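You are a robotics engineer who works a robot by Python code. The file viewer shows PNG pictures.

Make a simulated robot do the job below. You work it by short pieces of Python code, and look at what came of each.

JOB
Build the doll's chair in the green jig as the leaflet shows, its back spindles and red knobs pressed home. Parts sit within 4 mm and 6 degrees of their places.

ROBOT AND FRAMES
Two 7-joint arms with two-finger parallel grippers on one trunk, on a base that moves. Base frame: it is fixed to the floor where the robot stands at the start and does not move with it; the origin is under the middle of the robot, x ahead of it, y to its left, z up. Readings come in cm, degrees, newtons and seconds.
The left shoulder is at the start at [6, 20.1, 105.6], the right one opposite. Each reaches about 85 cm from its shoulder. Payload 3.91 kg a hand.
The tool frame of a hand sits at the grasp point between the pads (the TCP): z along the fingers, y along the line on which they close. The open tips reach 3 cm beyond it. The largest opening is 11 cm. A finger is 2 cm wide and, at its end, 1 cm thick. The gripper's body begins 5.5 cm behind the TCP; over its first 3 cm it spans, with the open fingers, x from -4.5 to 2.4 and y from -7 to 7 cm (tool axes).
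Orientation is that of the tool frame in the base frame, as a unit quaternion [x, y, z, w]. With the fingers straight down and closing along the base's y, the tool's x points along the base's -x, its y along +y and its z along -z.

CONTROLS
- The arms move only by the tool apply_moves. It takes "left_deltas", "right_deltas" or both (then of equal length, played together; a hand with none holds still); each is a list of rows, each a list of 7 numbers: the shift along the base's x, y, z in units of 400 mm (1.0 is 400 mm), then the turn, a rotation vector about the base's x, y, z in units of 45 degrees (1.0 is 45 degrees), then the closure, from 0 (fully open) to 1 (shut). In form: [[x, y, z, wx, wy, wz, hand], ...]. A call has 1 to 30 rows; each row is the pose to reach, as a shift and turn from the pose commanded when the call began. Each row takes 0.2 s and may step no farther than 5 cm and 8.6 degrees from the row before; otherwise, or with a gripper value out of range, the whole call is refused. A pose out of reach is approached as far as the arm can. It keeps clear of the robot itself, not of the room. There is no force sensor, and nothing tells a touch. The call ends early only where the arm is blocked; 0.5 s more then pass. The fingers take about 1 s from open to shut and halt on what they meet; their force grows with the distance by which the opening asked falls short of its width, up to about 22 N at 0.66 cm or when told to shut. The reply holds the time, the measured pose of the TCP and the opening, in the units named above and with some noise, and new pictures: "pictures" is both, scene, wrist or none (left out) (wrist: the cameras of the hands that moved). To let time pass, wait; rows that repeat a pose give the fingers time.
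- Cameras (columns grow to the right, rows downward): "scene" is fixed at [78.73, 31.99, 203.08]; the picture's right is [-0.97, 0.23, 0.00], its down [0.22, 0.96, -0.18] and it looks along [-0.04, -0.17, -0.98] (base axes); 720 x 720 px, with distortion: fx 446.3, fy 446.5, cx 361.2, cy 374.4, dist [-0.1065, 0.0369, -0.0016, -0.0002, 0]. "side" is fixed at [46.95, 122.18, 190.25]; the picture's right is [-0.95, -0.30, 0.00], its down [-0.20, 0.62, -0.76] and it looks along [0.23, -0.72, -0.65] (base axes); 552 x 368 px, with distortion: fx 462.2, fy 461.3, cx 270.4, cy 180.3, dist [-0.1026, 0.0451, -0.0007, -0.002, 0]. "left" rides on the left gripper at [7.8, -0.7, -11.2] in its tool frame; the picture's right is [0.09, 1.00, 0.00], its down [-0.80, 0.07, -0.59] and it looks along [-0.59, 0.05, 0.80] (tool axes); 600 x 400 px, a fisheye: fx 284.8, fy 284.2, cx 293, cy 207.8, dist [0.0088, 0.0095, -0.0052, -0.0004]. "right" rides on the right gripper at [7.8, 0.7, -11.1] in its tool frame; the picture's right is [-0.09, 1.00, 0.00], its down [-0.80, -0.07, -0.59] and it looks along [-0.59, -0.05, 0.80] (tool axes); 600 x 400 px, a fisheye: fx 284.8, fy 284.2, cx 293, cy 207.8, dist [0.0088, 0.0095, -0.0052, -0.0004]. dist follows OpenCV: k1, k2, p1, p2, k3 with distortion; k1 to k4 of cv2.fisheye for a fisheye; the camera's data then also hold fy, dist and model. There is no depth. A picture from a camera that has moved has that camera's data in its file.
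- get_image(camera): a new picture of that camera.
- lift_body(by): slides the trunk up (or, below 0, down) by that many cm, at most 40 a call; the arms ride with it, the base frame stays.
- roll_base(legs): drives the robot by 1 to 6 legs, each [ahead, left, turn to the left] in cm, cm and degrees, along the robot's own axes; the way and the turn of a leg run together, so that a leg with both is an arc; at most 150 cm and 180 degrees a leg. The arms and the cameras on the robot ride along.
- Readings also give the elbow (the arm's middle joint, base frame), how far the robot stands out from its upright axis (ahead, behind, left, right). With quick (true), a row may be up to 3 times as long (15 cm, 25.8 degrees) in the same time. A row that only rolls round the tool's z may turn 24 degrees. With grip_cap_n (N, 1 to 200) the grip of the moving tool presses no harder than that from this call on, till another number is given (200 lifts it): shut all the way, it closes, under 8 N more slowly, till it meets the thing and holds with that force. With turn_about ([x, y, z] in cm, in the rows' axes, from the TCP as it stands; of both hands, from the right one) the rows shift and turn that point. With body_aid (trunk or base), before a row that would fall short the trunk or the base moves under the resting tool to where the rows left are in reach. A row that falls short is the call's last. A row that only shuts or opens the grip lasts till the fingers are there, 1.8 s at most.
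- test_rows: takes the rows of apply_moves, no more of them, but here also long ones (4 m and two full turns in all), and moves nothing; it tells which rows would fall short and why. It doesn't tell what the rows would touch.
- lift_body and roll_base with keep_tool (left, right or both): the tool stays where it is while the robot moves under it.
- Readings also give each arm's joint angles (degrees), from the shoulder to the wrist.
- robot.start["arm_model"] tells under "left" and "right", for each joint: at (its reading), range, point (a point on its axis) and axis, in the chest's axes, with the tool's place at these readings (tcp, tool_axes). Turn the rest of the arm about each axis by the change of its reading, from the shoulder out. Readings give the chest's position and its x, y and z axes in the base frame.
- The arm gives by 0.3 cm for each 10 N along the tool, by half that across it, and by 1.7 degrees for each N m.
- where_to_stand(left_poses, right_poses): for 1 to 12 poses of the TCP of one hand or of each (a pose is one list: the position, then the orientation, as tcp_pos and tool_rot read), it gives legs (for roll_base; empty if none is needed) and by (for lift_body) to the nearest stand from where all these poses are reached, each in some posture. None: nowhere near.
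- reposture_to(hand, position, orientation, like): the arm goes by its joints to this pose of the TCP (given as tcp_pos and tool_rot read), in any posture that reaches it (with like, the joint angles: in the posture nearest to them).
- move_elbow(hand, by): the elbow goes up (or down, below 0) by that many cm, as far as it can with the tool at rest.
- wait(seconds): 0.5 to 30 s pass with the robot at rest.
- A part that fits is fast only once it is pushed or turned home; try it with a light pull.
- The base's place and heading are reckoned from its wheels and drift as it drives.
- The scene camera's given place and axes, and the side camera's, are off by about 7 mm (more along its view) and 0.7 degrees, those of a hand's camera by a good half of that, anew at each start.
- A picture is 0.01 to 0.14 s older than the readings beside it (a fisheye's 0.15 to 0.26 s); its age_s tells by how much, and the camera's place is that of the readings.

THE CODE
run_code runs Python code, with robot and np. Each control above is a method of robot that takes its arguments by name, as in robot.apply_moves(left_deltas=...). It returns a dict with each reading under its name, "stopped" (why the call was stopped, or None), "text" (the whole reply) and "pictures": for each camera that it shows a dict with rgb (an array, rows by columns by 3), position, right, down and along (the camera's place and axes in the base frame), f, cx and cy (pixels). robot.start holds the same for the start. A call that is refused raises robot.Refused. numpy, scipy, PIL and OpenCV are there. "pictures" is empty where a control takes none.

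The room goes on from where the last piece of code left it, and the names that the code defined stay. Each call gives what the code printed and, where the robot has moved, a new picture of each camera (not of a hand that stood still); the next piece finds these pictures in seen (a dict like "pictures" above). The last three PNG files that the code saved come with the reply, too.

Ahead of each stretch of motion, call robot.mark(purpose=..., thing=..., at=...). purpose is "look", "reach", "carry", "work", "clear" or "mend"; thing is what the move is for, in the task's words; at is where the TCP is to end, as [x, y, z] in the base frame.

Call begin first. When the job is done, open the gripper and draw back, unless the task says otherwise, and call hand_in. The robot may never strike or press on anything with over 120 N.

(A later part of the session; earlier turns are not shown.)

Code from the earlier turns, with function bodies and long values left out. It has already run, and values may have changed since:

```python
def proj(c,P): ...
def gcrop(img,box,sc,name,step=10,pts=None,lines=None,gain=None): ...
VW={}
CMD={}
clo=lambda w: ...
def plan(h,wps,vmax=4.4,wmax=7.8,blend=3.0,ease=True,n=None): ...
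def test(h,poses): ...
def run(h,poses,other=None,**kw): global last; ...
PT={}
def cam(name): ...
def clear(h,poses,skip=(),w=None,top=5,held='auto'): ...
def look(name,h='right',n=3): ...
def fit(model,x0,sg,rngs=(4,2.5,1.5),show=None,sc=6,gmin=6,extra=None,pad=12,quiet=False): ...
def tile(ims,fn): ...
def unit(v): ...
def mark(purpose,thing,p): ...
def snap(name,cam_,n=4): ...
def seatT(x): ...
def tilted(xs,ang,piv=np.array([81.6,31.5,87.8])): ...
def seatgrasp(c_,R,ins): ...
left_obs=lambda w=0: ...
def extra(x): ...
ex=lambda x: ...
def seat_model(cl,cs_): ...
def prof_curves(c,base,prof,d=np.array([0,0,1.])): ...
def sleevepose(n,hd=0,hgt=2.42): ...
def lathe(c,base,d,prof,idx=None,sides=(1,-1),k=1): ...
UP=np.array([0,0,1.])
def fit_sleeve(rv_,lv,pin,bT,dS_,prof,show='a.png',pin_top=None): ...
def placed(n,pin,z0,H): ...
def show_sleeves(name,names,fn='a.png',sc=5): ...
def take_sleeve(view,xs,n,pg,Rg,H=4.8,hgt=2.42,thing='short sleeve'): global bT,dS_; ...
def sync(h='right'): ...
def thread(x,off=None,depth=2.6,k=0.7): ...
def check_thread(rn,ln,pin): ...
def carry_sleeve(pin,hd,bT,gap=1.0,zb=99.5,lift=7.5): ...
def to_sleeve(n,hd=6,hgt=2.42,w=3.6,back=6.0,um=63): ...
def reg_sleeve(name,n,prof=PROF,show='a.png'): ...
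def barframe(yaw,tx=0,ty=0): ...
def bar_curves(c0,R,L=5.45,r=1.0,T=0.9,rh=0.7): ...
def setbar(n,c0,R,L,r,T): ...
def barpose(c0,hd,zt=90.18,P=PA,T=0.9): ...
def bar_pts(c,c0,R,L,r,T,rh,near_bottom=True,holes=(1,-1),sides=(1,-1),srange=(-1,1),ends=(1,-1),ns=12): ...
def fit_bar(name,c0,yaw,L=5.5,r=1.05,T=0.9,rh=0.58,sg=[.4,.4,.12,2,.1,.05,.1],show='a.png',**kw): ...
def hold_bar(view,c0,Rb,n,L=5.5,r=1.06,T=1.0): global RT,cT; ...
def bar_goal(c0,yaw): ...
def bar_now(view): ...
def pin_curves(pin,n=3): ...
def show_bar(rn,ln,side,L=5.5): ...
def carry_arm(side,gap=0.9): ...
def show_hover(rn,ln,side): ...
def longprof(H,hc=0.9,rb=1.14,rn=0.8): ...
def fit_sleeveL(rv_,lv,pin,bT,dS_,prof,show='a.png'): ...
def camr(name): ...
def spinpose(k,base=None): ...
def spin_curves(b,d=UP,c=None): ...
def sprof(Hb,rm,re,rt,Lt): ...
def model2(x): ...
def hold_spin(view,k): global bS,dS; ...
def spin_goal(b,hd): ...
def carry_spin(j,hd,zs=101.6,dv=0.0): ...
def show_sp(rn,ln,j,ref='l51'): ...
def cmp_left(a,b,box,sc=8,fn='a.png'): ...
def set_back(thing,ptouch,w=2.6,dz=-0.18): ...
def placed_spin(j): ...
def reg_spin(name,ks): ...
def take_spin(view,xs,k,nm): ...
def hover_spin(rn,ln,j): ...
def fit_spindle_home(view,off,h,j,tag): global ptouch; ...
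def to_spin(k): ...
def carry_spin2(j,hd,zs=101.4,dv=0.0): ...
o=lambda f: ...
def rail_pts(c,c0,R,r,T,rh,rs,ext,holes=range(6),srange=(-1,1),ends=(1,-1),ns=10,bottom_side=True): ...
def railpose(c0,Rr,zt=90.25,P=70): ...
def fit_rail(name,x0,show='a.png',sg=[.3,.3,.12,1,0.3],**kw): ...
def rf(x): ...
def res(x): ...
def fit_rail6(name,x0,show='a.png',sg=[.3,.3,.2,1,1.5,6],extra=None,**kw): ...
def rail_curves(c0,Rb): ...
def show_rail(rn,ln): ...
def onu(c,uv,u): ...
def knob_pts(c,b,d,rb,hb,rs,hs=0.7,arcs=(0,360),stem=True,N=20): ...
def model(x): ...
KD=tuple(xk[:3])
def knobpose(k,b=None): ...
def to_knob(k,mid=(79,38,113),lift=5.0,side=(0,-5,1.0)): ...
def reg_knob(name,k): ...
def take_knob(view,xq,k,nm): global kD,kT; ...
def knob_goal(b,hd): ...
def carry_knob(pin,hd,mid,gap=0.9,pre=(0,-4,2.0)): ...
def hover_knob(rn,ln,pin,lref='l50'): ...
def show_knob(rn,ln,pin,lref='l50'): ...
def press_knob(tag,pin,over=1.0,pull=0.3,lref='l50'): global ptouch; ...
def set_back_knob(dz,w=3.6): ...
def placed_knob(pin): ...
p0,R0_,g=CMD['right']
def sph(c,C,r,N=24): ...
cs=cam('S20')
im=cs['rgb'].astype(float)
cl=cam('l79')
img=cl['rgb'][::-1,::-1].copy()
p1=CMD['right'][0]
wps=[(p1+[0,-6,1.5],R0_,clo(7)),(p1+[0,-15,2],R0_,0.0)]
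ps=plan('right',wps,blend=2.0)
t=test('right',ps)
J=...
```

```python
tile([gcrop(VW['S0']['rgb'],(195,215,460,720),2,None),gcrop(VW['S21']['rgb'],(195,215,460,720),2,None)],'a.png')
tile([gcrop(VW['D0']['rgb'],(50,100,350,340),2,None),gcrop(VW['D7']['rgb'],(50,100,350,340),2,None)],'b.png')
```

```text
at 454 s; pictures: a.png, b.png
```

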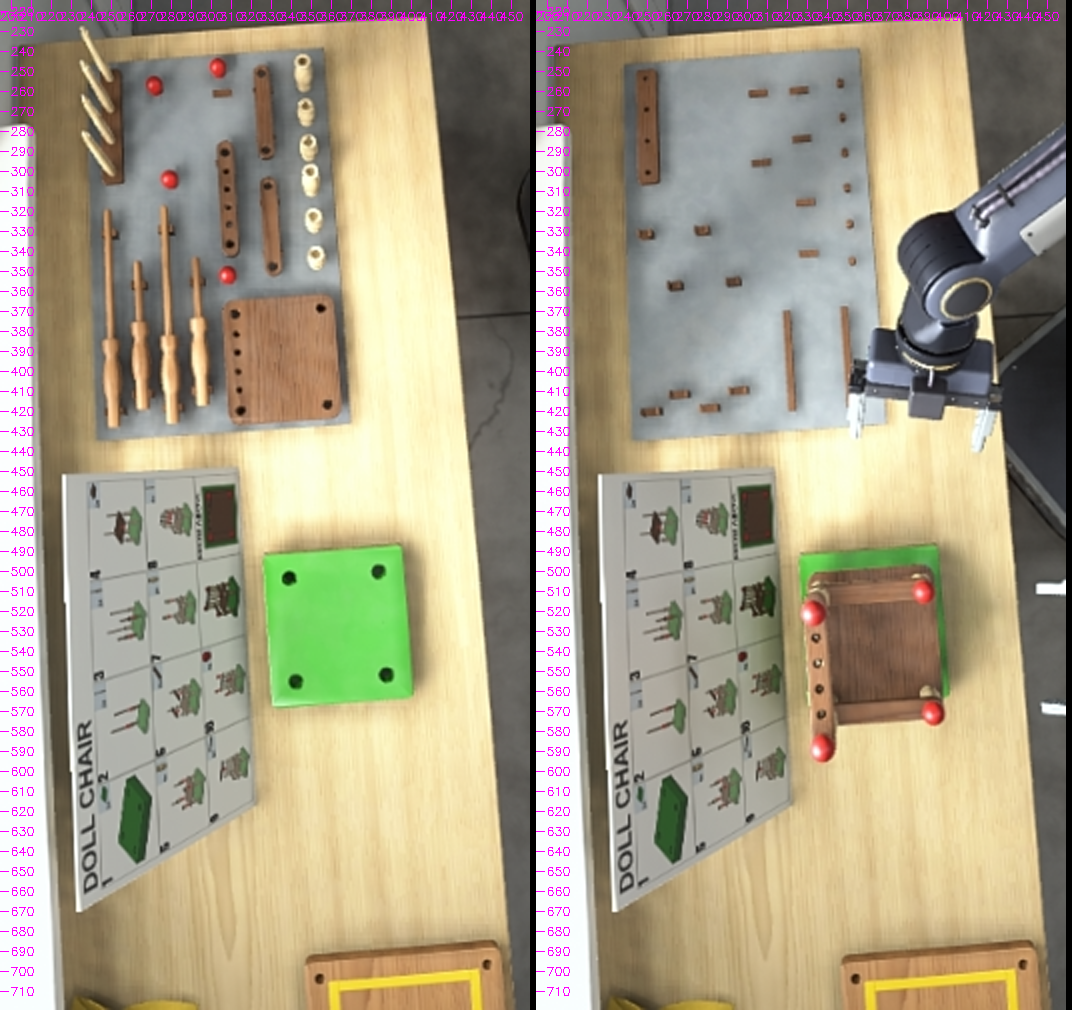

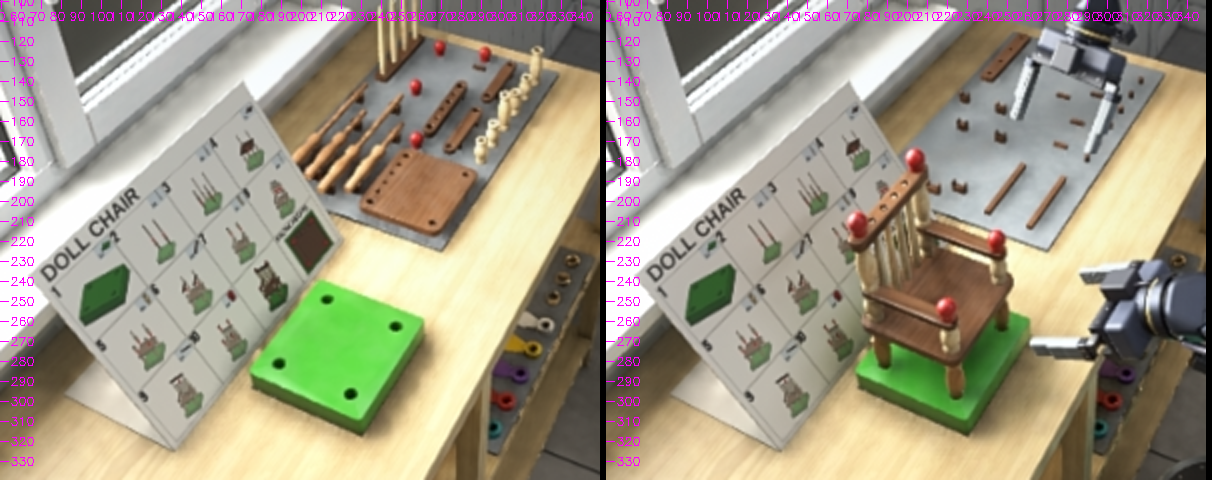

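Request:
hand_in()

```text
Handed in.
```

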